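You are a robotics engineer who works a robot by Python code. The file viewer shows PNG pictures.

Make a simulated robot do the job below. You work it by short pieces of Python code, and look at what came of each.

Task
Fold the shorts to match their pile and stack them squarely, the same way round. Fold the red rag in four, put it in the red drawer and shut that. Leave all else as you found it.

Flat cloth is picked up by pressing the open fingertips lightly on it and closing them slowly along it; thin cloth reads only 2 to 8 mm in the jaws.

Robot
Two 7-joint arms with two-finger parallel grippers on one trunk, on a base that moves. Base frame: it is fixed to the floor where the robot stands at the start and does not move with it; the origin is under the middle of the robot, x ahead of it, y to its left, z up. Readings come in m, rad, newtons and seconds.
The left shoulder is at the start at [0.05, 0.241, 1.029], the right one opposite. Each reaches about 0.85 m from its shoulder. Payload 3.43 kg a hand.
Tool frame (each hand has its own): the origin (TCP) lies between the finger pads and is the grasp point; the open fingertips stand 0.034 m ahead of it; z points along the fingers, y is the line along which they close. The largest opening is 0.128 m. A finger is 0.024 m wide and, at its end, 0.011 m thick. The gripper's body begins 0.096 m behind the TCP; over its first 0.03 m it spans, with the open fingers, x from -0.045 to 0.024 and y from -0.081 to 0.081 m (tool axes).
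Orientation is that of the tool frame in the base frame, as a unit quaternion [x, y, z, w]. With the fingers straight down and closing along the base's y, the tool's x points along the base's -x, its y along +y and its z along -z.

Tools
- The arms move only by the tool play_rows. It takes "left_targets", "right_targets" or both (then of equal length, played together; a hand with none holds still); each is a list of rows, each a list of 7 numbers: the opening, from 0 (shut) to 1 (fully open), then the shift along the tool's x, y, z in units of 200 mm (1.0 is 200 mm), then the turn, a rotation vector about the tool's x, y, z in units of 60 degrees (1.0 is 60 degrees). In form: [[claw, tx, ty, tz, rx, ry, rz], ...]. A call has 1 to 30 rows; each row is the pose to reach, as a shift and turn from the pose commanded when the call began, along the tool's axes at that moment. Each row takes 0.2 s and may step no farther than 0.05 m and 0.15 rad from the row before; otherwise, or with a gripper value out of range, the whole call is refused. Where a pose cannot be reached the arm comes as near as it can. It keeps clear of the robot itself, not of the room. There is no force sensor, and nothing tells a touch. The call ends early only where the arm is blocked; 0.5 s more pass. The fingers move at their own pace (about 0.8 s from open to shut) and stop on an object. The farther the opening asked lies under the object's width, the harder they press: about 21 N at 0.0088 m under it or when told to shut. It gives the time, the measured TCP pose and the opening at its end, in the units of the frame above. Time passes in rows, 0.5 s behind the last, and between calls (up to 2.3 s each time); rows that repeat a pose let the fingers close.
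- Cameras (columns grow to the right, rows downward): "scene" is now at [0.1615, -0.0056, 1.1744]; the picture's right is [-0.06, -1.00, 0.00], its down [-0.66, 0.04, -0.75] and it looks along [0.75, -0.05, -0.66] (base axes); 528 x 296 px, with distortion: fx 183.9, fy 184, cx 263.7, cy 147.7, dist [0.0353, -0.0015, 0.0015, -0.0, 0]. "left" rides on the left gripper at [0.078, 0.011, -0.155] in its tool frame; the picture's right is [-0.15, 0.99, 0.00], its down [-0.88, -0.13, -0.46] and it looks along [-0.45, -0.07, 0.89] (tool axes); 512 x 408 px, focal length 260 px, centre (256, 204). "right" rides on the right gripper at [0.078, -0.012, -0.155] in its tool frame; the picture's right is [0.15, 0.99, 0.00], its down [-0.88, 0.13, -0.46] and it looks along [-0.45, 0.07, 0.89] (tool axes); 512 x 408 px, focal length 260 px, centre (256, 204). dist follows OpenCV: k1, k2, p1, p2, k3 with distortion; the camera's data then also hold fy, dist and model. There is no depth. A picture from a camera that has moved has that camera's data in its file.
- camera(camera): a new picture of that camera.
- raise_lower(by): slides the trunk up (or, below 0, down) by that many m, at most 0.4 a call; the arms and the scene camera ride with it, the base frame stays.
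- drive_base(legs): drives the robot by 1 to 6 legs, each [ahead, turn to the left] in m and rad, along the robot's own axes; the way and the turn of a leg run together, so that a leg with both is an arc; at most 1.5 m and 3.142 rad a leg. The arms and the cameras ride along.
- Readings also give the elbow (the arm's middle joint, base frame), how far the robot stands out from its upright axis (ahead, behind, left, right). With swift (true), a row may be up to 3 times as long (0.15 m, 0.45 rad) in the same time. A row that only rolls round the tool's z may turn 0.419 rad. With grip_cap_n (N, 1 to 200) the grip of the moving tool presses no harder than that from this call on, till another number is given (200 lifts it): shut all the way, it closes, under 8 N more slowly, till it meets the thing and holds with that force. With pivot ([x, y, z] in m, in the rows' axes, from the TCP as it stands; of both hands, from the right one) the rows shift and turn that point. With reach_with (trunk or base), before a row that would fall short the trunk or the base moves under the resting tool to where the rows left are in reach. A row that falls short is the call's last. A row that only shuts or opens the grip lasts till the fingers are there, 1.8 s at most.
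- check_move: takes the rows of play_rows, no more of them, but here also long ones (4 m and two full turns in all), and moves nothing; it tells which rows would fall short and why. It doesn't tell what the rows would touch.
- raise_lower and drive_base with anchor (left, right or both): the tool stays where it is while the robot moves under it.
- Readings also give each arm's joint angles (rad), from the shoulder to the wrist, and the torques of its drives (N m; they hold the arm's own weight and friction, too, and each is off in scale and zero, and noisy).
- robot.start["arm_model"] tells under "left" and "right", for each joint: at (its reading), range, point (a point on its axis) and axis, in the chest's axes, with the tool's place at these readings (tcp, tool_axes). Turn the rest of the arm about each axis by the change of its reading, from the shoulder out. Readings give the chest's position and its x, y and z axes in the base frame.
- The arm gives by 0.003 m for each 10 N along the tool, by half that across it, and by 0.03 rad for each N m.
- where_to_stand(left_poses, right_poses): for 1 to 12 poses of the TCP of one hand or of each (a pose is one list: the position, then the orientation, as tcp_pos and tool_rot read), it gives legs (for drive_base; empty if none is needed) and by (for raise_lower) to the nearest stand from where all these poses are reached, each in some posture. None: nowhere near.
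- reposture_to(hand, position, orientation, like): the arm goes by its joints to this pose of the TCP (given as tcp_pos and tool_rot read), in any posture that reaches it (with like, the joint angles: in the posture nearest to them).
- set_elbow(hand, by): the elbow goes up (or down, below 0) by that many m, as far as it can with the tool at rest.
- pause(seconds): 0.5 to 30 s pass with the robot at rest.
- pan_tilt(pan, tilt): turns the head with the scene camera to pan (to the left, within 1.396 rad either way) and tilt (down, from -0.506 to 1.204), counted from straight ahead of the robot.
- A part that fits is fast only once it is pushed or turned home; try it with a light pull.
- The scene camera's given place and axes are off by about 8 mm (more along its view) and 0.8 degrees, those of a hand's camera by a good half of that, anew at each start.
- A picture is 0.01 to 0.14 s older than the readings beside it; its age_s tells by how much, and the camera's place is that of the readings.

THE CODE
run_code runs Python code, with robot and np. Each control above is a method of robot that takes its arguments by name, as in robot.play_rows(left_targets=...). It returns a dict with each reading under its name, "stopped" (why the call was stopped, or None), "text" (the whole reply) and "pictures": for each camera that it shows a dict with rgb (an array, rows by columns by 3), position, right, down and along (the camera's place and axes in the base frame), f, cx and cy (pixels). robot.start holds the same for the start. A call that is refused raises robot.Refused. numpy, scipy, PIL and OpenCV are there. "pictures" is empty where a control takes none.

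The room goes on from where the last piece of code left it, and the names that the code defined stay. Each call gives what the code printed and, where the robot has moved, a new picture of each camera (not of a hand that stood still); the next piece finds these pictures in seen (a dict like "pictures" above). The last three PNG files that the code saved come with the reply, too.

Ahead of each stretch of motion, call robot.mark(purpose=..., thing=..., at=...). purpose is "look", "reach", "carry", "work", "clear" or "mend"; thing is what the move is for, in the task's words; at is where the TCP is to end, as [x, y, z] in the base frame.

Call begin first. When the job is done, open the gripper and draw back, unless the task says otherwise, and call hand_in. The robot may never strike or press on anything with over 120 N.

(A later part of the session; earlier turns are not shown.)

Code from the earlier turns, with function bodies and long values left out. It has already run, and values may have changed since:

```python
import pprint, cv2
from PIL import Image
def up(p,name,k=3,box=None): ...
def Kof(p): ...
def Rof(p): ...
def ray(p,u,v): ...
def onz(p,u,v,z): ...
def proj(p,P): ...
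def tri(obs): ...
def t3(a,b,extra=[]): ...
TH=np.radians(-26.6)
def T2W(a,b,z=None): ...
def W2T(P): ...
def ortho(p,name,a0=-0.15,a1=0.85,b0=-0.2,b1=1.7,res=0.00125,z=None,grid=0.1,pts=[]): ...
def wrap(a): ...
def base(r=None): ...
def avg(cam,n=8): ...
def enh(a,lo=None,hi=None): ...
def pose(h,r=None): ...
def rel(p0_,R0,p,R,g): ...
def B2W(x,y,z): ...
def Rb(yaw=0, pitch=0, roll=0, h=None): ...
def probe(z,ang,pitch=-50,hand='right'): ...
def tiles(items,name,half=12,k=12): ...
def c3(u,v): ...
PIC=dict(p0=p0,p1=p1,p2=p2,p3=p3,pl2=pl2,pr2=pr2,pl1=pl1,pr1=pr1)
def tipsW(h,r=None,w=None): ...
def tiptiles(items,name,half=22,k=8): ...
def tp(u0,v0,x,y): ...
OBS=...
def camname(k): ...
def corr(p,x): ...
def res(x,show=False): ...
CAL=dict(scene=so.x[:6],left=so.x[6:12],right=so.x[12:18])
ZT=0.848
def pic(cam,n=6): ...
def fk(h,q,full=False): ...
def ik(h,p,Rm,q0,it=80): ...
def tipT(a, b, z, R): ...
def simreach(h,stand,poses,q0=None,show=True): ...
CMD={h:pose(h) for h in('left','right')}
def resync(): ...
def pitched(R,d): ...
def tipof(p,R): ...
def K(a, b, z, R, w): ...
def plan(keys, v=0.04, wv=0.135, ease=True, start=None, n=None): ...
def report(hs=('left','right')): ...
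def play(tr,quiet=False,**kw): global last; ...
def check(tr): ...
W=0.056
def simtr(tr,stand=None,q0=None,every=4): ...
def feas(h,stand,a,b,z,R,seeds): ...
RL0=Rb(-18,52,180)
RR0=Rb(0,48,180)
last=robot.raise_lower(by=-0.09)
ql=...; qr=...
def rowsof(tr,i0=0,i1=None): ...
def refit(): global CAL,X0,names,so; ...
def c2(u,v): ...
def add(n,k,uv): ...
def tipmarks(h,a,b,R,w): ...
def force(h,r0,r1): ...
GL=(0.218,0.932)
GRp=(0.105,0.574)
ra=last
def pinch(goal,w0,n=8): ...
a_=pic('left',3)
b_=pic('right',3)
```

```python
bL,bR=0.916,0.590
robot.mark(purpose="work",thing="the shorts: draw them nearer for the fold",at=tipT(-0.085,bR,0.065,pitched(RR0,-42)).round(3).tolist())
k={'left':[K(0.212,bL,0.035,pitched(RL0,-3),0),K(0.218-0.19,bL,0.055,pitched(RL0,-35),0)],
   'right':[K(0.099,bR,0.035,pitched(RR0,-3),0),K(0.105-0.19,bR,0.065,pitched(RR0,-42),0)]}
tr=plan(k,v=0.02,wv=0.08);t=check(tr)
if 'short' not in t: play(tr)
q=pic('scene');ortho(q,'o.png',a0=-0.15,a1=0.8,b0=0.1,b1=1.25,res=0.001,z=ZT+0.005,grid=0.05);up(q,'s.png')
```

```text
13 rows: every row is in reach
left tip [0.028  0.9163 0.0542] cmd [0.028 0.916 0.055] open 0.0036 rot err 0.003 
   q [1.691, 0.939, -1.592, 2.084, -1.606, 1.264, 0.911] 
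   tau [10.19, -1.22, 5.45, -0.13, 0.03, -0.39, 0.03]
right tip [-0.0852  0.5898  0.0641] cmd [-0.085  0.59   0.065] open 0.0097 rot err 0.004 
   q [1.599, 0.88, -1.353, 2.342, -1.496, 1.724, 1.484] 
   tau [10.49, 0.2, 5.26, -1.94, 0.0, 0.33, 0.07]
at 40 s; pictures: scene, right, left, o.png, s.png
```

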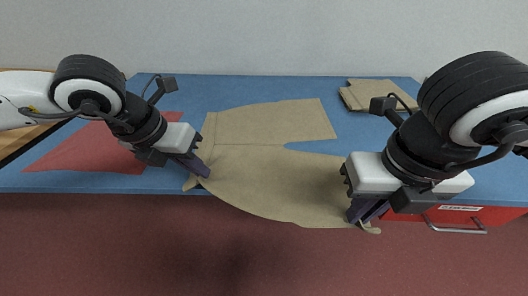

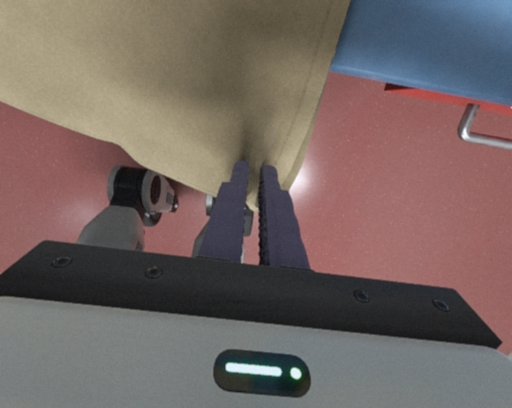

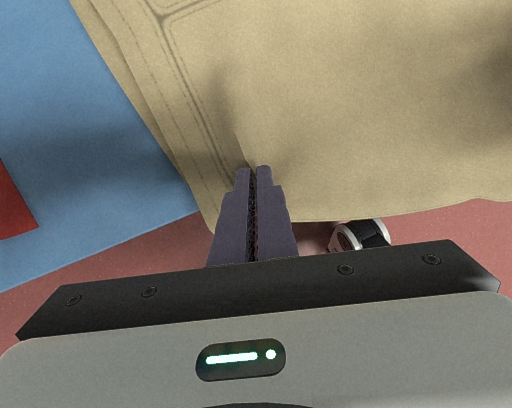

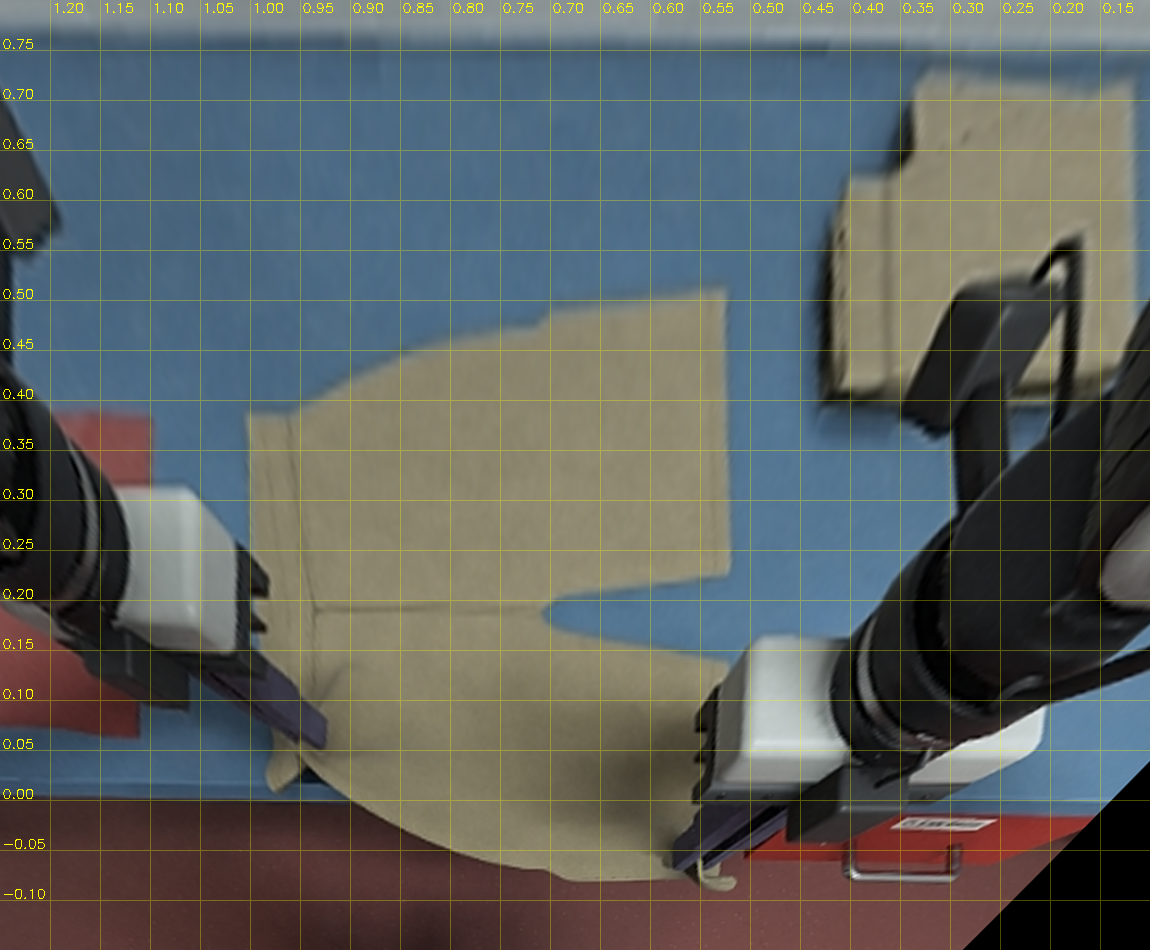

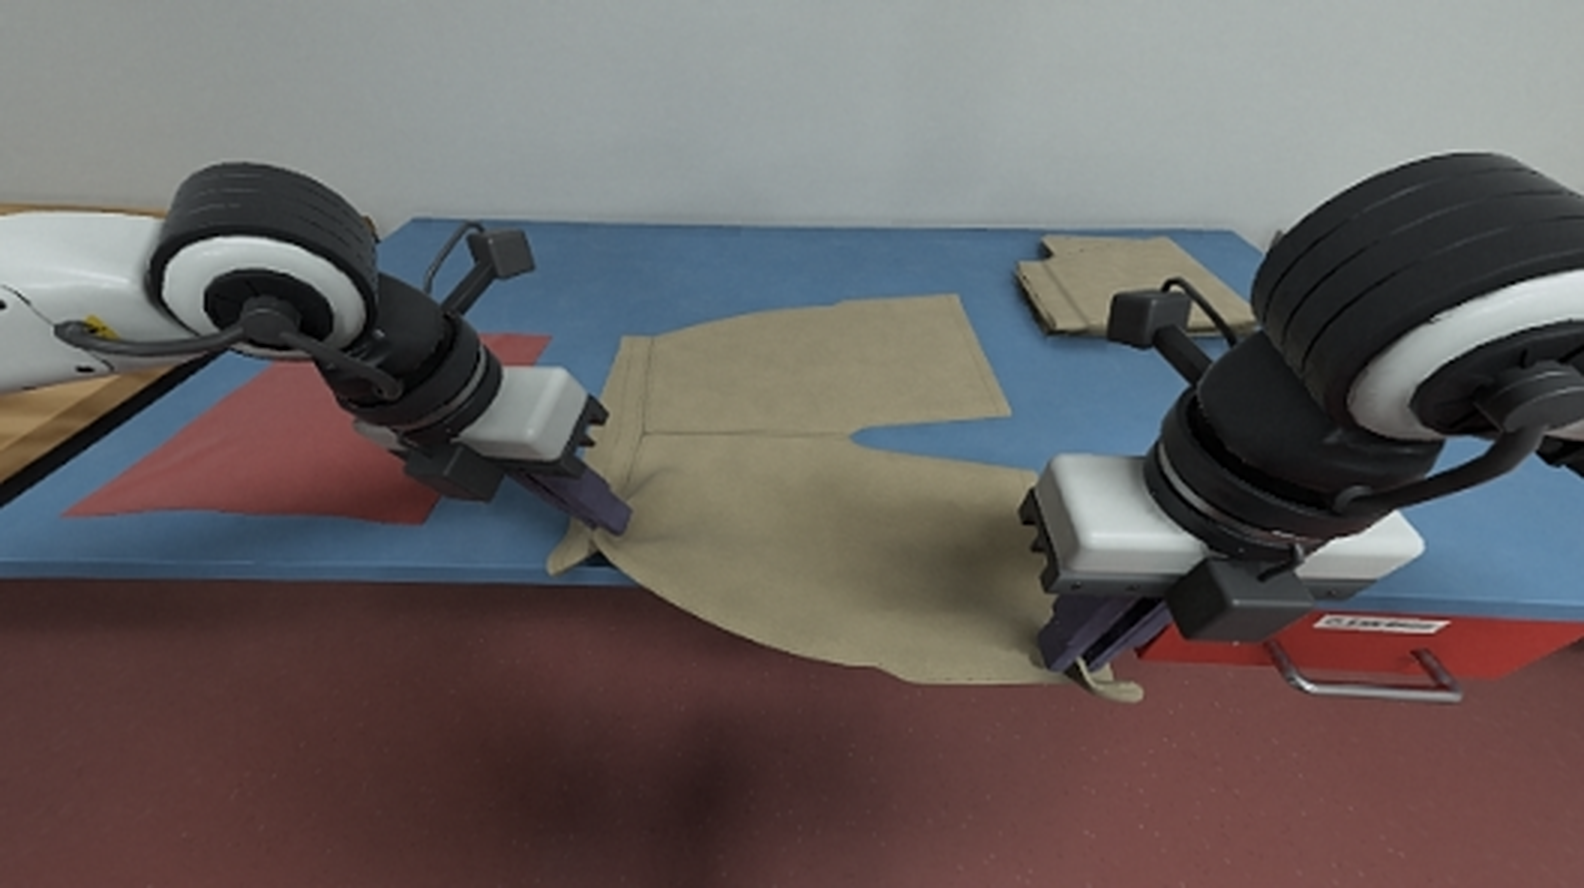

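```python
robot.mark(purpose="work",thing="the shorts: fold the near leg over the far leg",at=tipT(0.32,bR,0.24,pitched(RR0,-30)).round(3).tolist())
k={'left':[K(0.036,bL,0.09,pitched(RL0,-42),0),K(0.052,bL,0.118,pitched(RL0,-50),0)],
   'right':[K(-0.04,bR,0.16,pitched(RR0,-38),0),K(0.045,bR,0.24,pitched(RR0,-30),0)]}
tr=plan(k,v=0.03,wv=0.08);t=check(tr)
if 'short' not in t:
    play(tr)
    last=robot.drive_base(legs=[[0.27,-0.02]]);resync();print(last['text']);print(W2T(base()[:2]),np.degrees(base()[2]-TH));report()
q=pic('scene');ortho(q,'o.png',a0=-0.15,a1=0.8,b0=0.1,b1=1.25,res=0.001,z=ZT+0.005,grid=0.05);up(q,'s.png')
```

```text
10 rows: every row is in reach
left tip [0.0523 0.9161 0.1173] cmd [0.052 0.916 0.118] open 0.0036 rot err 0.002 
   q [1.778, 0.738, -1.518, 1.639, -1.255, 1.552, 0.71] 
   tau [12.65, -1.47, 5.45, -0.73, 0.3, -0.15, 0.0]
right tip [0.0456 0.5907 0.239 ] cmd [0.045 0.59  0.24 ] open 0.0097 rot err 0.005 
   q [2.047, 0.723, -1.426, 1.81, -1.389, 1.789, 1.138] 
   tau [12.25, -0.66, 5.86, -2.99, -0.43, 0.1, 0.09]
clock: 45.0
left_tcp_pos: [1.2969, 0.4811, 0.9978]
left_tool_rot: [0.935, -0.331, -0.012, 0.123]
left_opening: 0.0036
left_joint angles: [1.778, 0.738, -1.52, 1.642, -1.258, 1.548, 0.712]
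left_joint torques: [12.83, -1.46, 5.68, -0.72, 0.24, -0.26, 0.01]
left_elbow: [1.246, 0.819, 1.17]
right_tcp_pos: [1.1277, 0.1931, 1.119]
right_tool_rot: [0.959, -0.235, 0.151, 0.035]
right_opening: 0.0095
right_joint angles: [2.047, 0.724, -1.426, 1.812, -1.389, 1.789, 1.14]
right_joint torques: [12.46, -0.93, 5.7, -3.34, -0.37, 0.11, 0.0]
right_elbow: [0.845, 0.051, 1.234]
trunk travel left (down, up): [-0.29, 0.111]
robot x, y, heading: [0.7922, 0.5512, -0.455]
stands out: [0.58, 0.28, 0.5, 0.5]
chest position: [0.7962, 0.5556, 1.1191]
chest axes: [[0.8971, -0.4419, -0.0002], [0.4419, 0.8971, 0.0], [0.0002, -0.0001, 1.0]]
head pan, tilt: [0.0, 0.759]
[-0.14884771  0.75775751] 0.5304203215475447
left tip [0.334  0.9127 0.1168] cmd [0.334  0.9127 0.1168] open 0.0036 rot err 0.000 
   q [1.778, 0.738, -1.52, 1.642, -1.258, 1.548, 0.712] 
   tau [12.83, -1.46, 5.68, -0.72, 0.24, -0.26, 0.01]
right tip [0.3219 0.5877 0.2386] cmd [0.3219 0.5877 0.2386] open 0.0095 rot err 0.000 
   q [2.047, 0.724, -1.426, 1.812, -1.389, 1.789, 1.14] 
   tau [12.46, -0.93, 5.7, -3.34, -0.37, 0.11, 0.0]
at 46 s; pictures: scene, right, left, o.png, s.png
```

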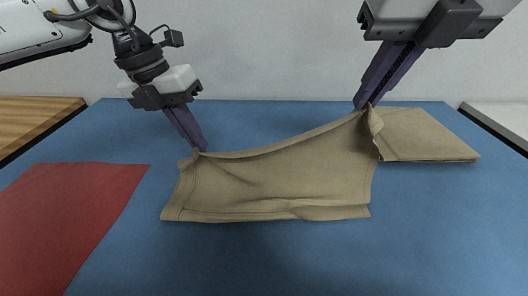

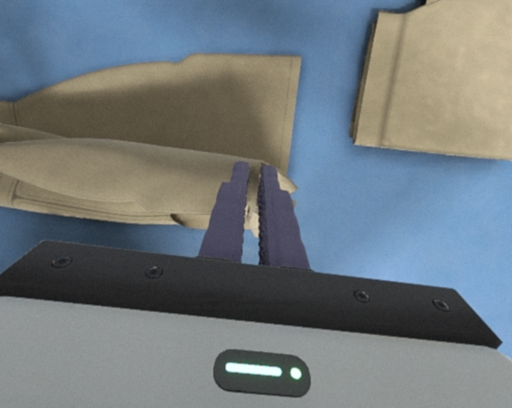

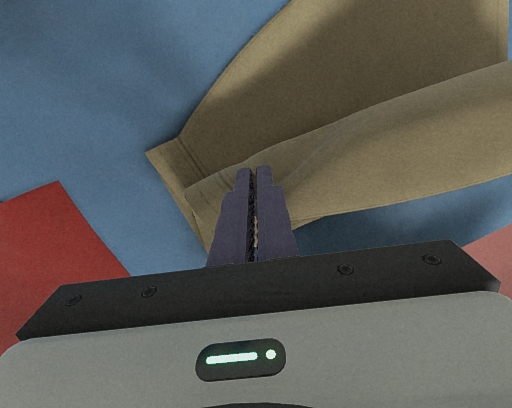

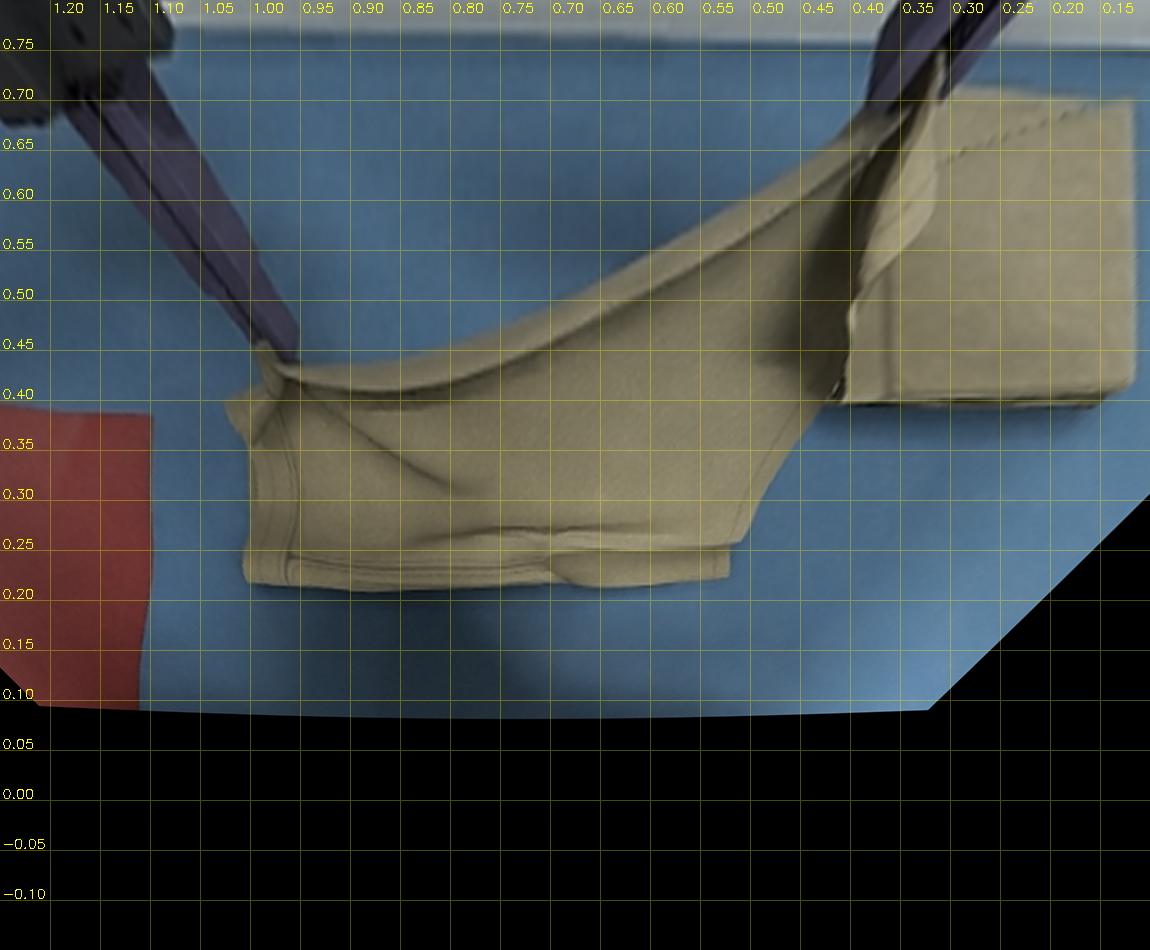

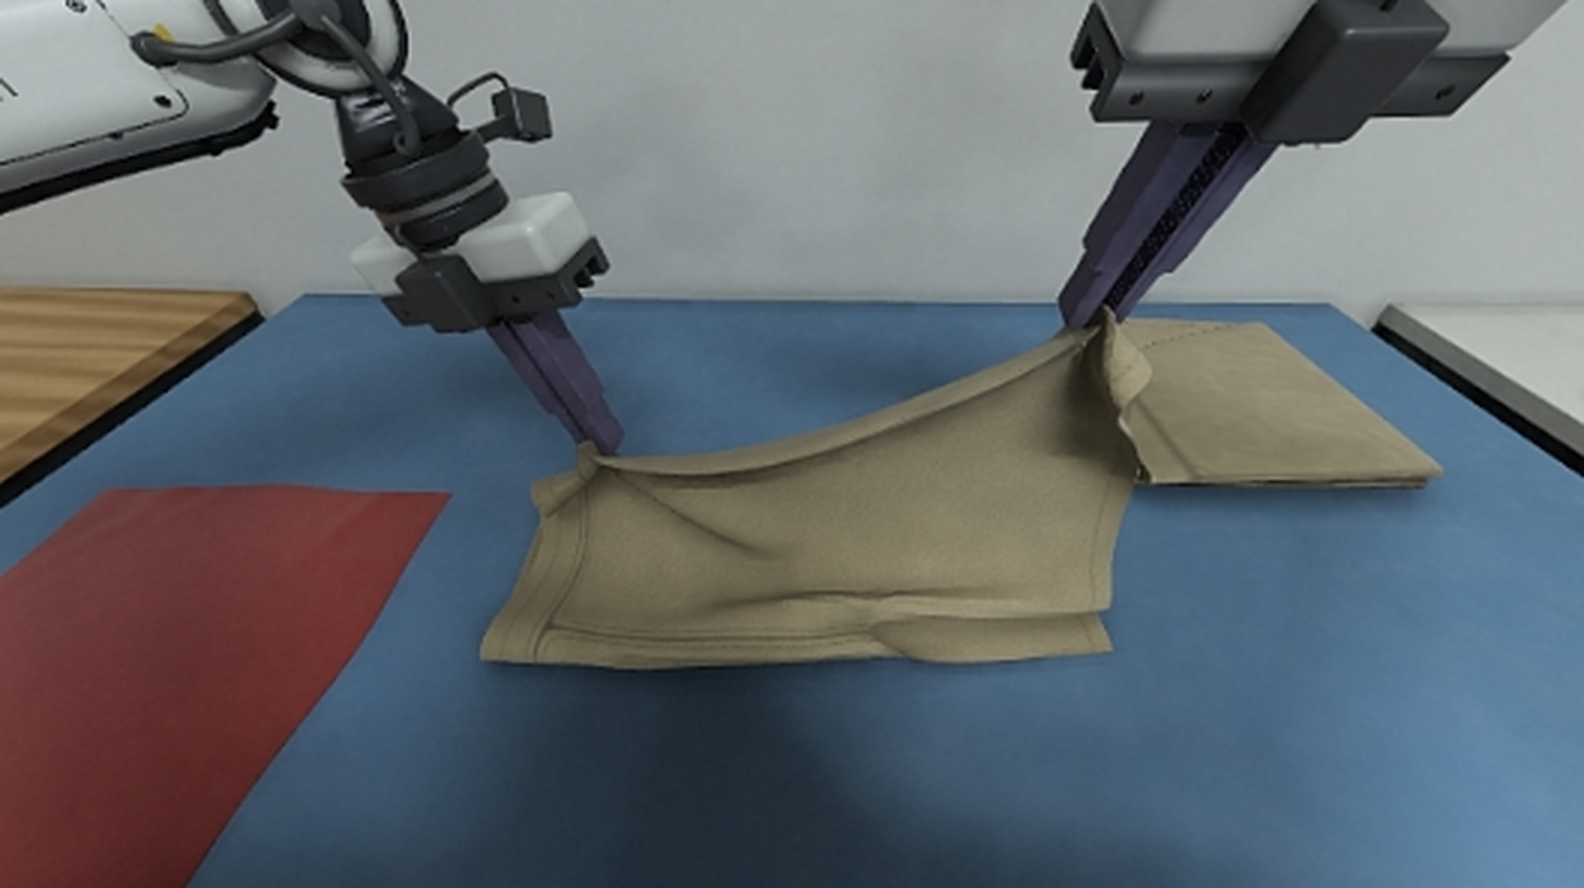

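```python
robot.mark(purpose="work",thing="the shorts: lay the near leg on the far leg",at=tipT(0.40,bR,0.10,pitched(RR0,-52)).round(3).tolist())
k={'left':[K(0.30,bL,0.108,pitched(RL0,-62),0),K(0.318,bL,0.082,pitched(RL0,-74),0),K(0.342,bL,0.058,pitched(RL0,-86),0)],
   'right':[K(0.285,bR,0.218,pitched(RR0,-38),0),K(0.335,bR,0.165,pitched(RR0,-50),0),K(0.40,bR,0.10,pitched(RR0,-62),0)]}
tr=plan(k,v=0.02,wv=0.07);t=check(tr)
if 'short' not in t: play(tr)
def views(a0=0.1,a1=0.6,b0=0.45,b1=1.1,z=0.008,hands=('left','right'),res=0.0008,sc=True):
    global q,ql,qr
    q=pic('scene');ql=pic('left',3);qr=pic('right',3);ims=[]
    for x in [dict(left=ql,right=qr)[h] for h in hands]:
        ortho(x,'t.png',a0,a1,b0,b1,res,ZT+z,0.05);ims.append(np.array(Image.open('t.png')))
    if ims: Image.fromarray(np.hstack(ims)).save('h.png')
    ortho(q,'o.png',a0,a1,b0,b1,res*0.7,ZT+z,0.05)
    if sc: up(q,'s.png')
views()
```

```text
14 rows: every row is in reach
left tip [0.3418 0.9162 0.0583] cmd [0.342 0.916 0.058] open 0.0036 rot err 0.004 
   q [1.587, 0.264, -1.613, 0.63, -1.042, 2.018, 0.354] 
   tau [17.14, 0.37, 3.27, 0.48, 0.48, 0.41, 0.08]
right tip [0.4001 0.5897 0.1005] cmd [0.4  0.59 0.1 ] open 0.0095 rot err 0.005 
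   q [1.763, 0.309, -1.642, 0.853, -1.29, 1.887, 0.581] 
   tau [17.81, 0.52, 4.69, -1.39, 0.06, 0.3, 0.09]
at 49 s; pictures: scene, right, left, h.png, o.png, s.png
```

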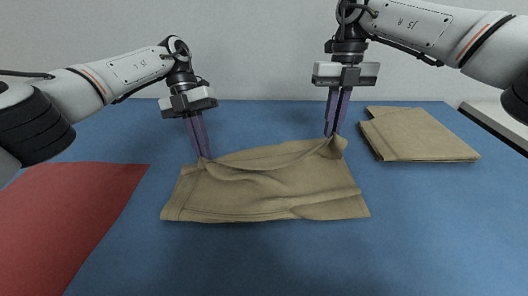

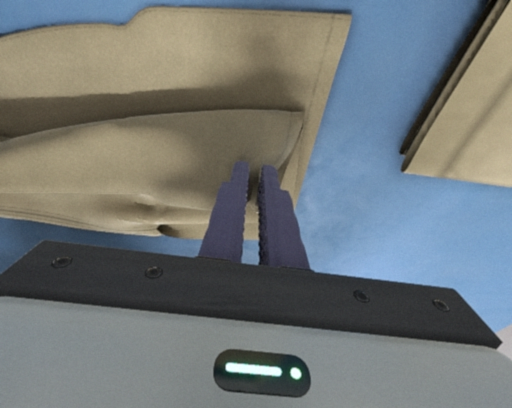

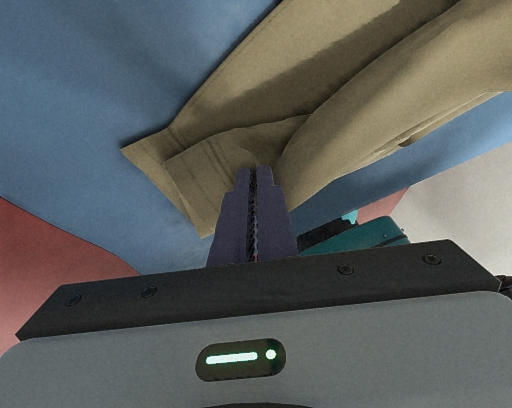

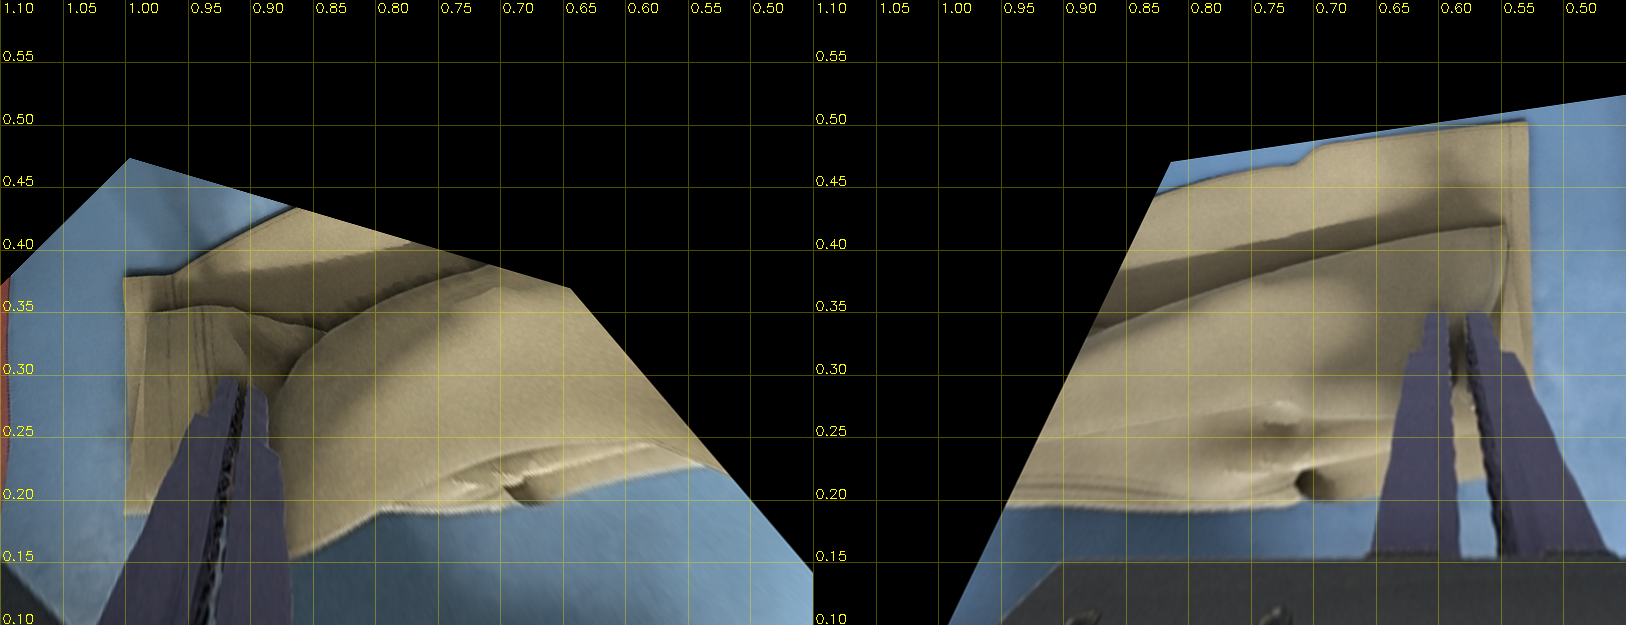

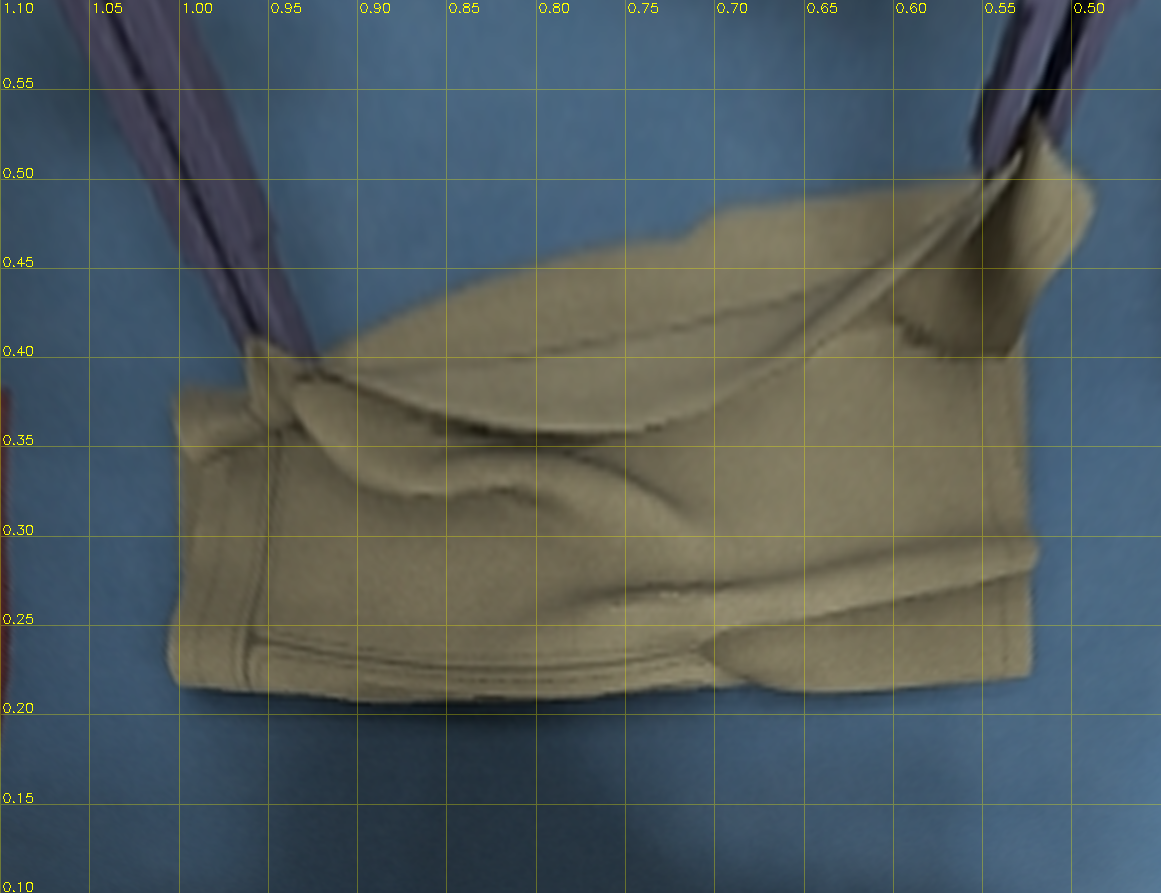

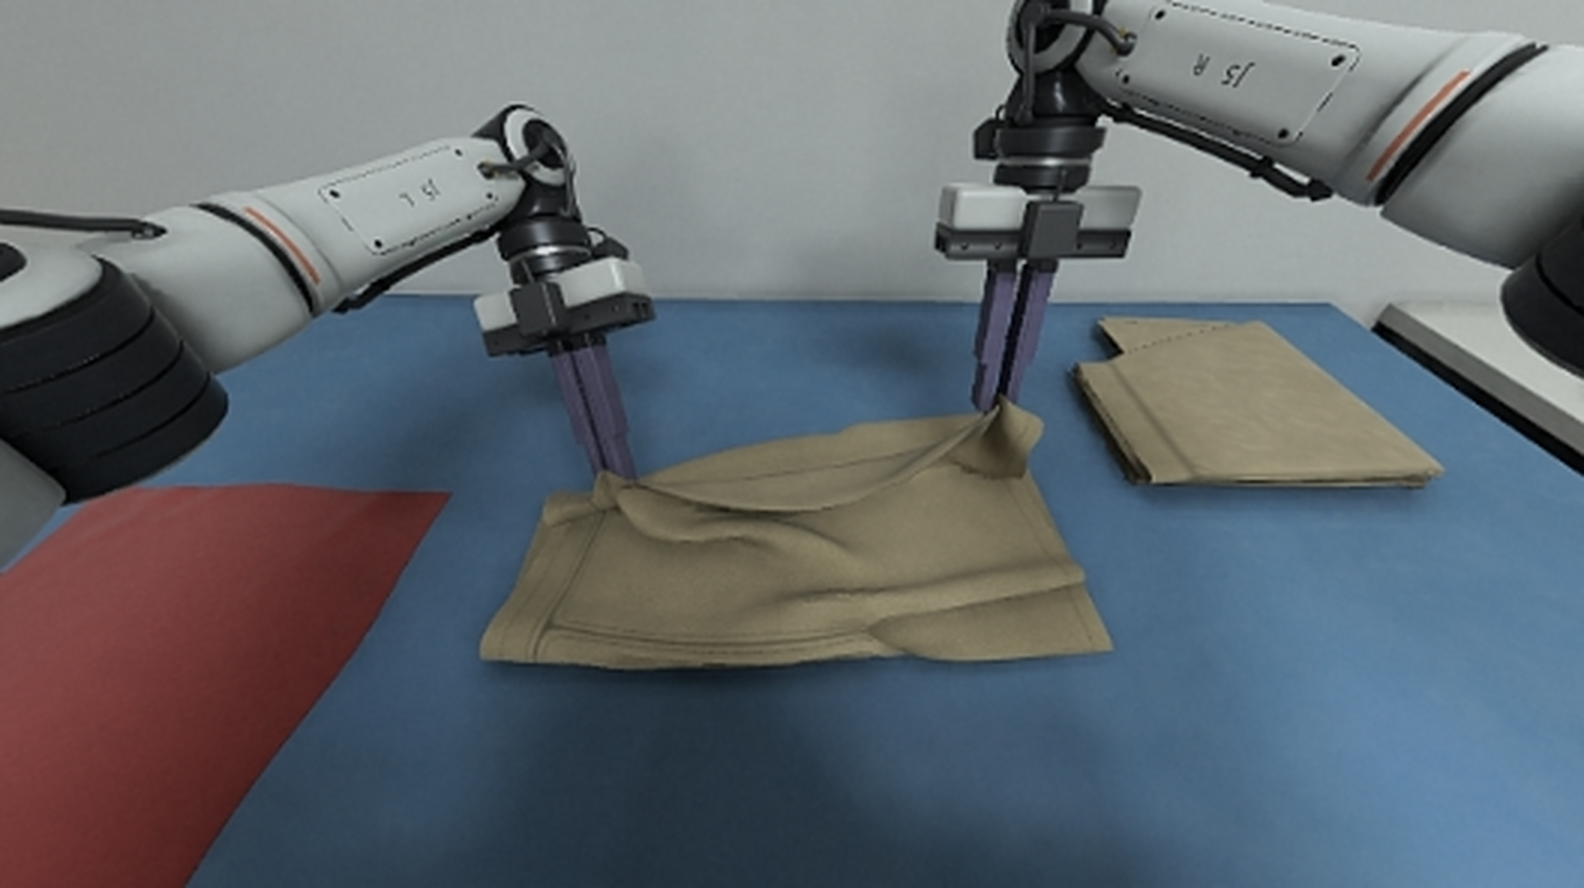

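```python
robot.mark(purpose="mend",thing="the shorts: free the tucked inner edge of the top leg",at=tipT(0.205,bR,0.29,pitched(RR0,-32)).round(3).tolist())
k={'left':[K(0.29,bL,0.125,pitched(RL0,-68),0),K(0.205,bL,0.172,pitched(RL0,-48),0)],
   'right':[K(0.32,bR-0.003,0.215,pitched(RR0,-46),0),K(0.205,bR-0.003,0.29,pitched(RR0,-32),0)]}
tr=plan(k,v=0.03,wv=0.08);t=check(tr)
if 'short' not in t: play(tr)
views()
```

```text
12 rows: every row is in reach
left tip [0.2059 0.9159 0.172 ] cmd [0.205 0.916 0.172] open 0.0036 rot err 0.004 
   q [1.941, 0.948, -1.412, 2.108, -1.093, 1.595, 1.037] 
   tau [8.73, -2.42, 4.34, -1.72, 0.18, -0.28, -0.03]
right tip [0.2055 0.5874 0.2898] cmd [0.205 0.587 0.29 ] open 0.0095 rot err 0.005 
   q [2.354, 0.796, -1.445, 1.995, -1.031, 1.847, 1.309] 
   tau [9.13, -1.51, 4.39, -4.38, -0.49, 0.08, 0.06]
at 55 s; pictures: scene, right, left, h.png, o.png, s.png
```

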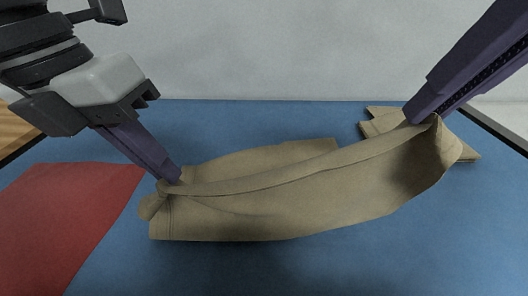

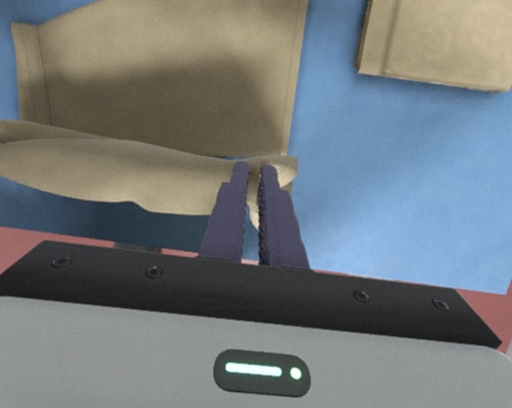

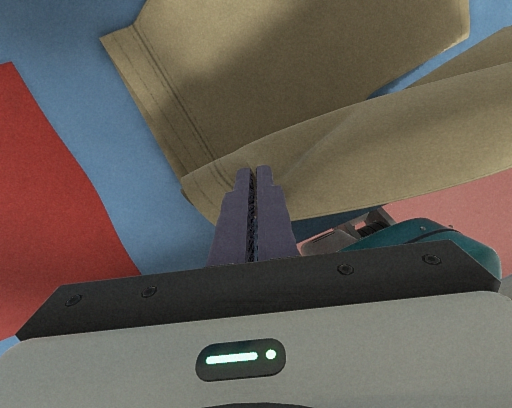

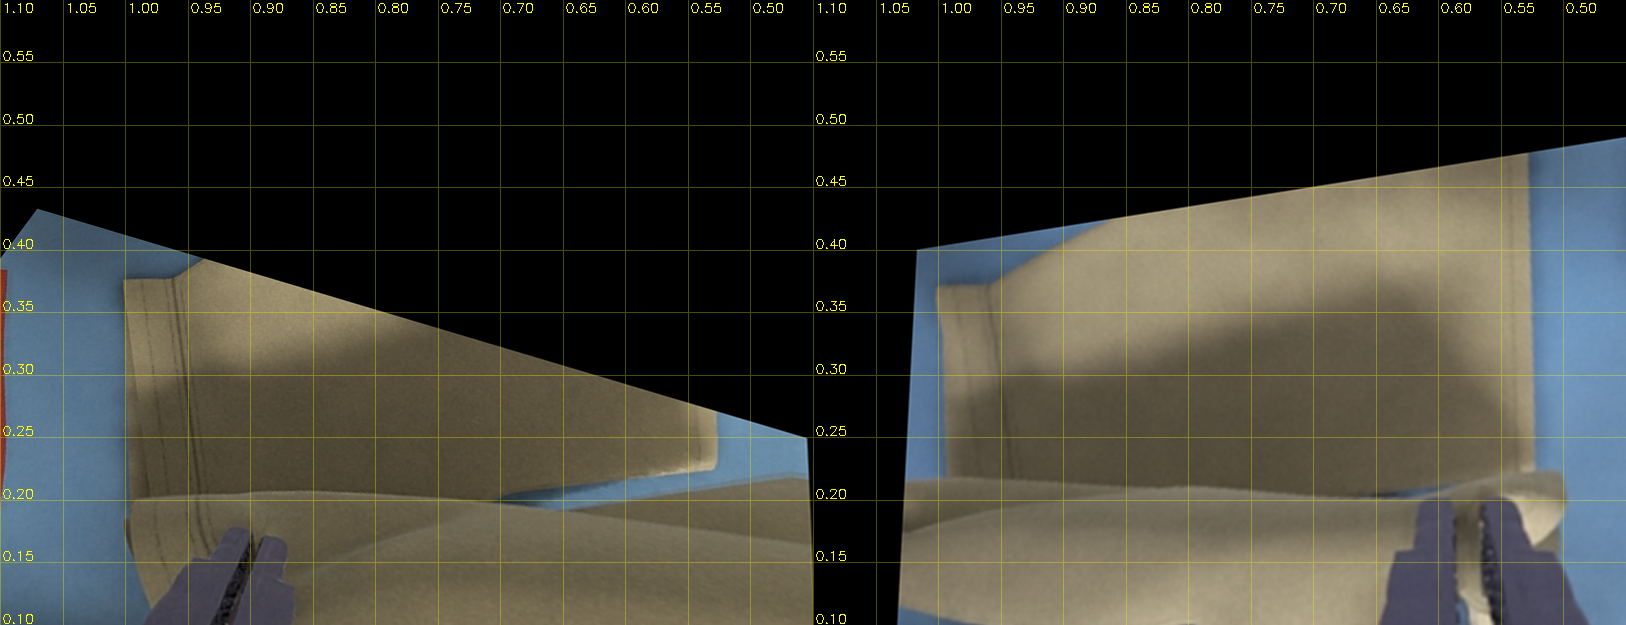

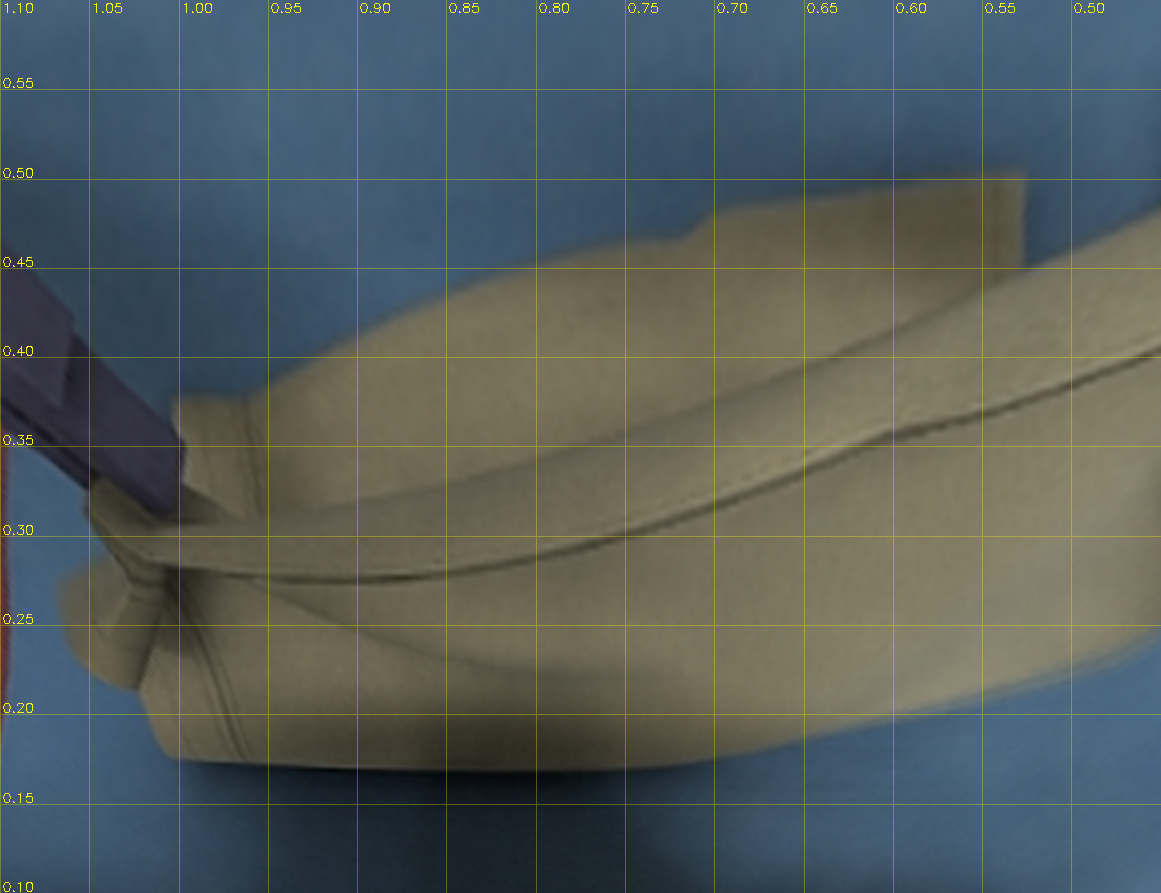

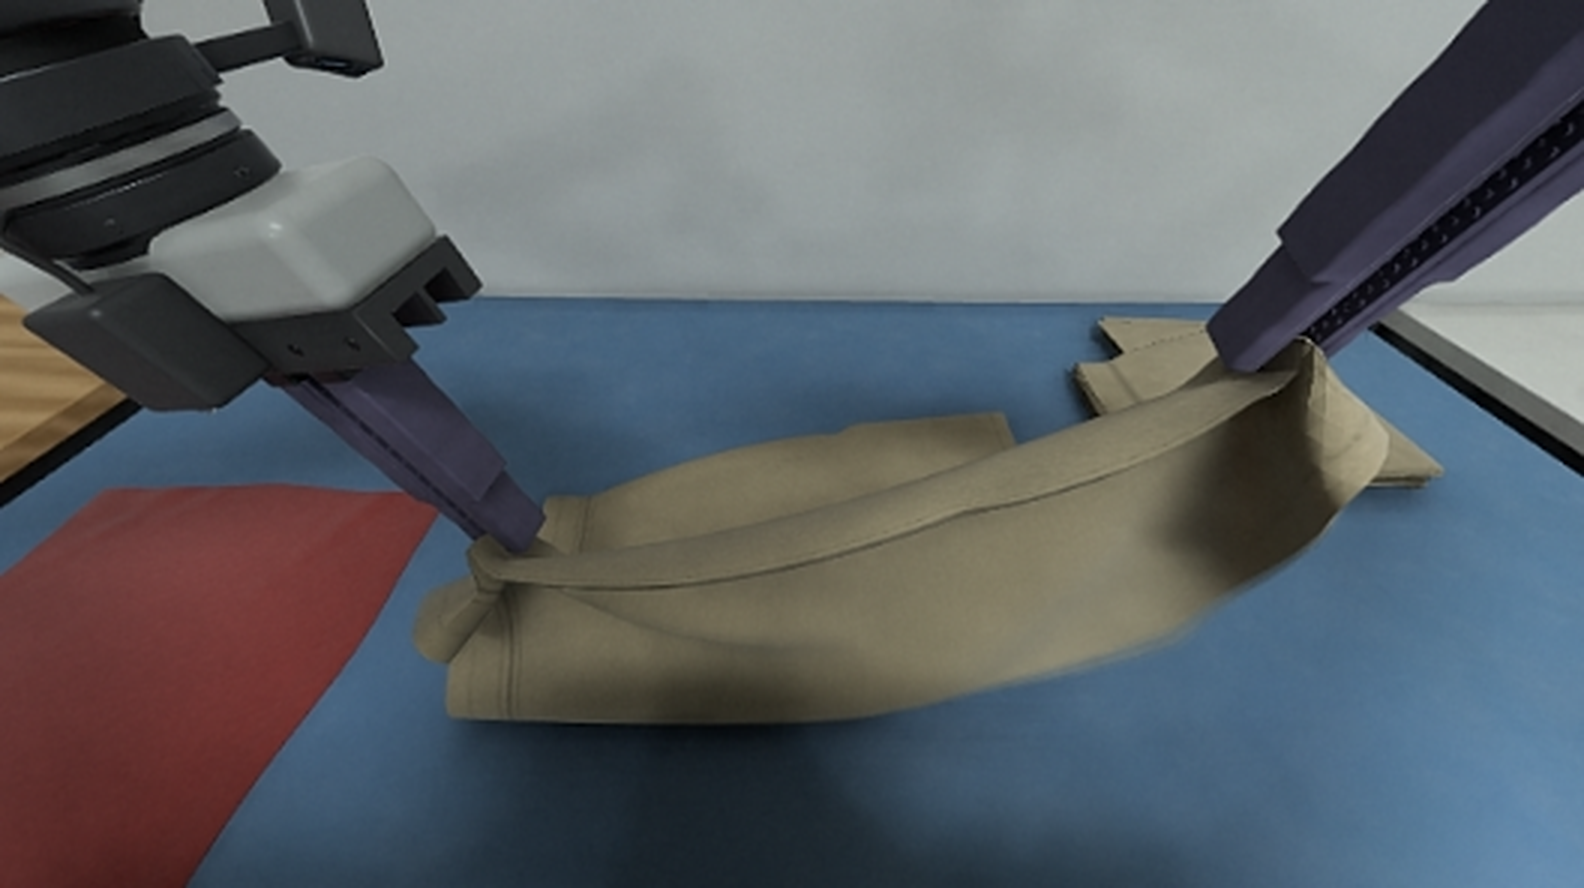

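```python
robot.mark(purpose="work",thing="the shorts: lay the near leg on the far leg",at=tipT(0.425,bR,0.15,pitched(RR0,-56)).round(3).tolist())
k={'left':[K(0.275,bL+0.002,0.153,pitched(RL0,-65),0),K(0.333,bL+0.004,0.10,pitched(RL0,-81),0)],
   'right':[K(0.333,bR-0.004,0.257,pitched(RR0,-45),0),K(0.425,bR-0.005,0.155,pitched(RR0,-56),0)]}
tr=plan(k,v=0.03,wv=0.08);t=check(tr)
if 'short' not in t: play(tr)
views()
```

```text
12 rows: every row is in reach
left tip [0.3328 0.9196 0.0997] cmd [0.333 0.92  0.1  ] open 0.0036 rot err 0.002 
   q [1.677, 0.401, -1.599, 0.901, -0.998, 1.957, 0.48] 
   tau [16.49, 0.44, 3.92, 0.09, 0.35, 0.34, 0.07]
right tip [0.4257 0.5849 0.1551] cmd [0.425 0.585 0.155] open 0.0095 rot err 0.004 
   q [1.918, 0.265, -1.796, 0.763, -1.178, 1.841, 0.508] 
   tau [17.07, 0.51, 4.01, -2.31, -0.07, 0.42, 0.06]
at 59 s; pictures: scene, right, left, h.png, o.png, s.png
```

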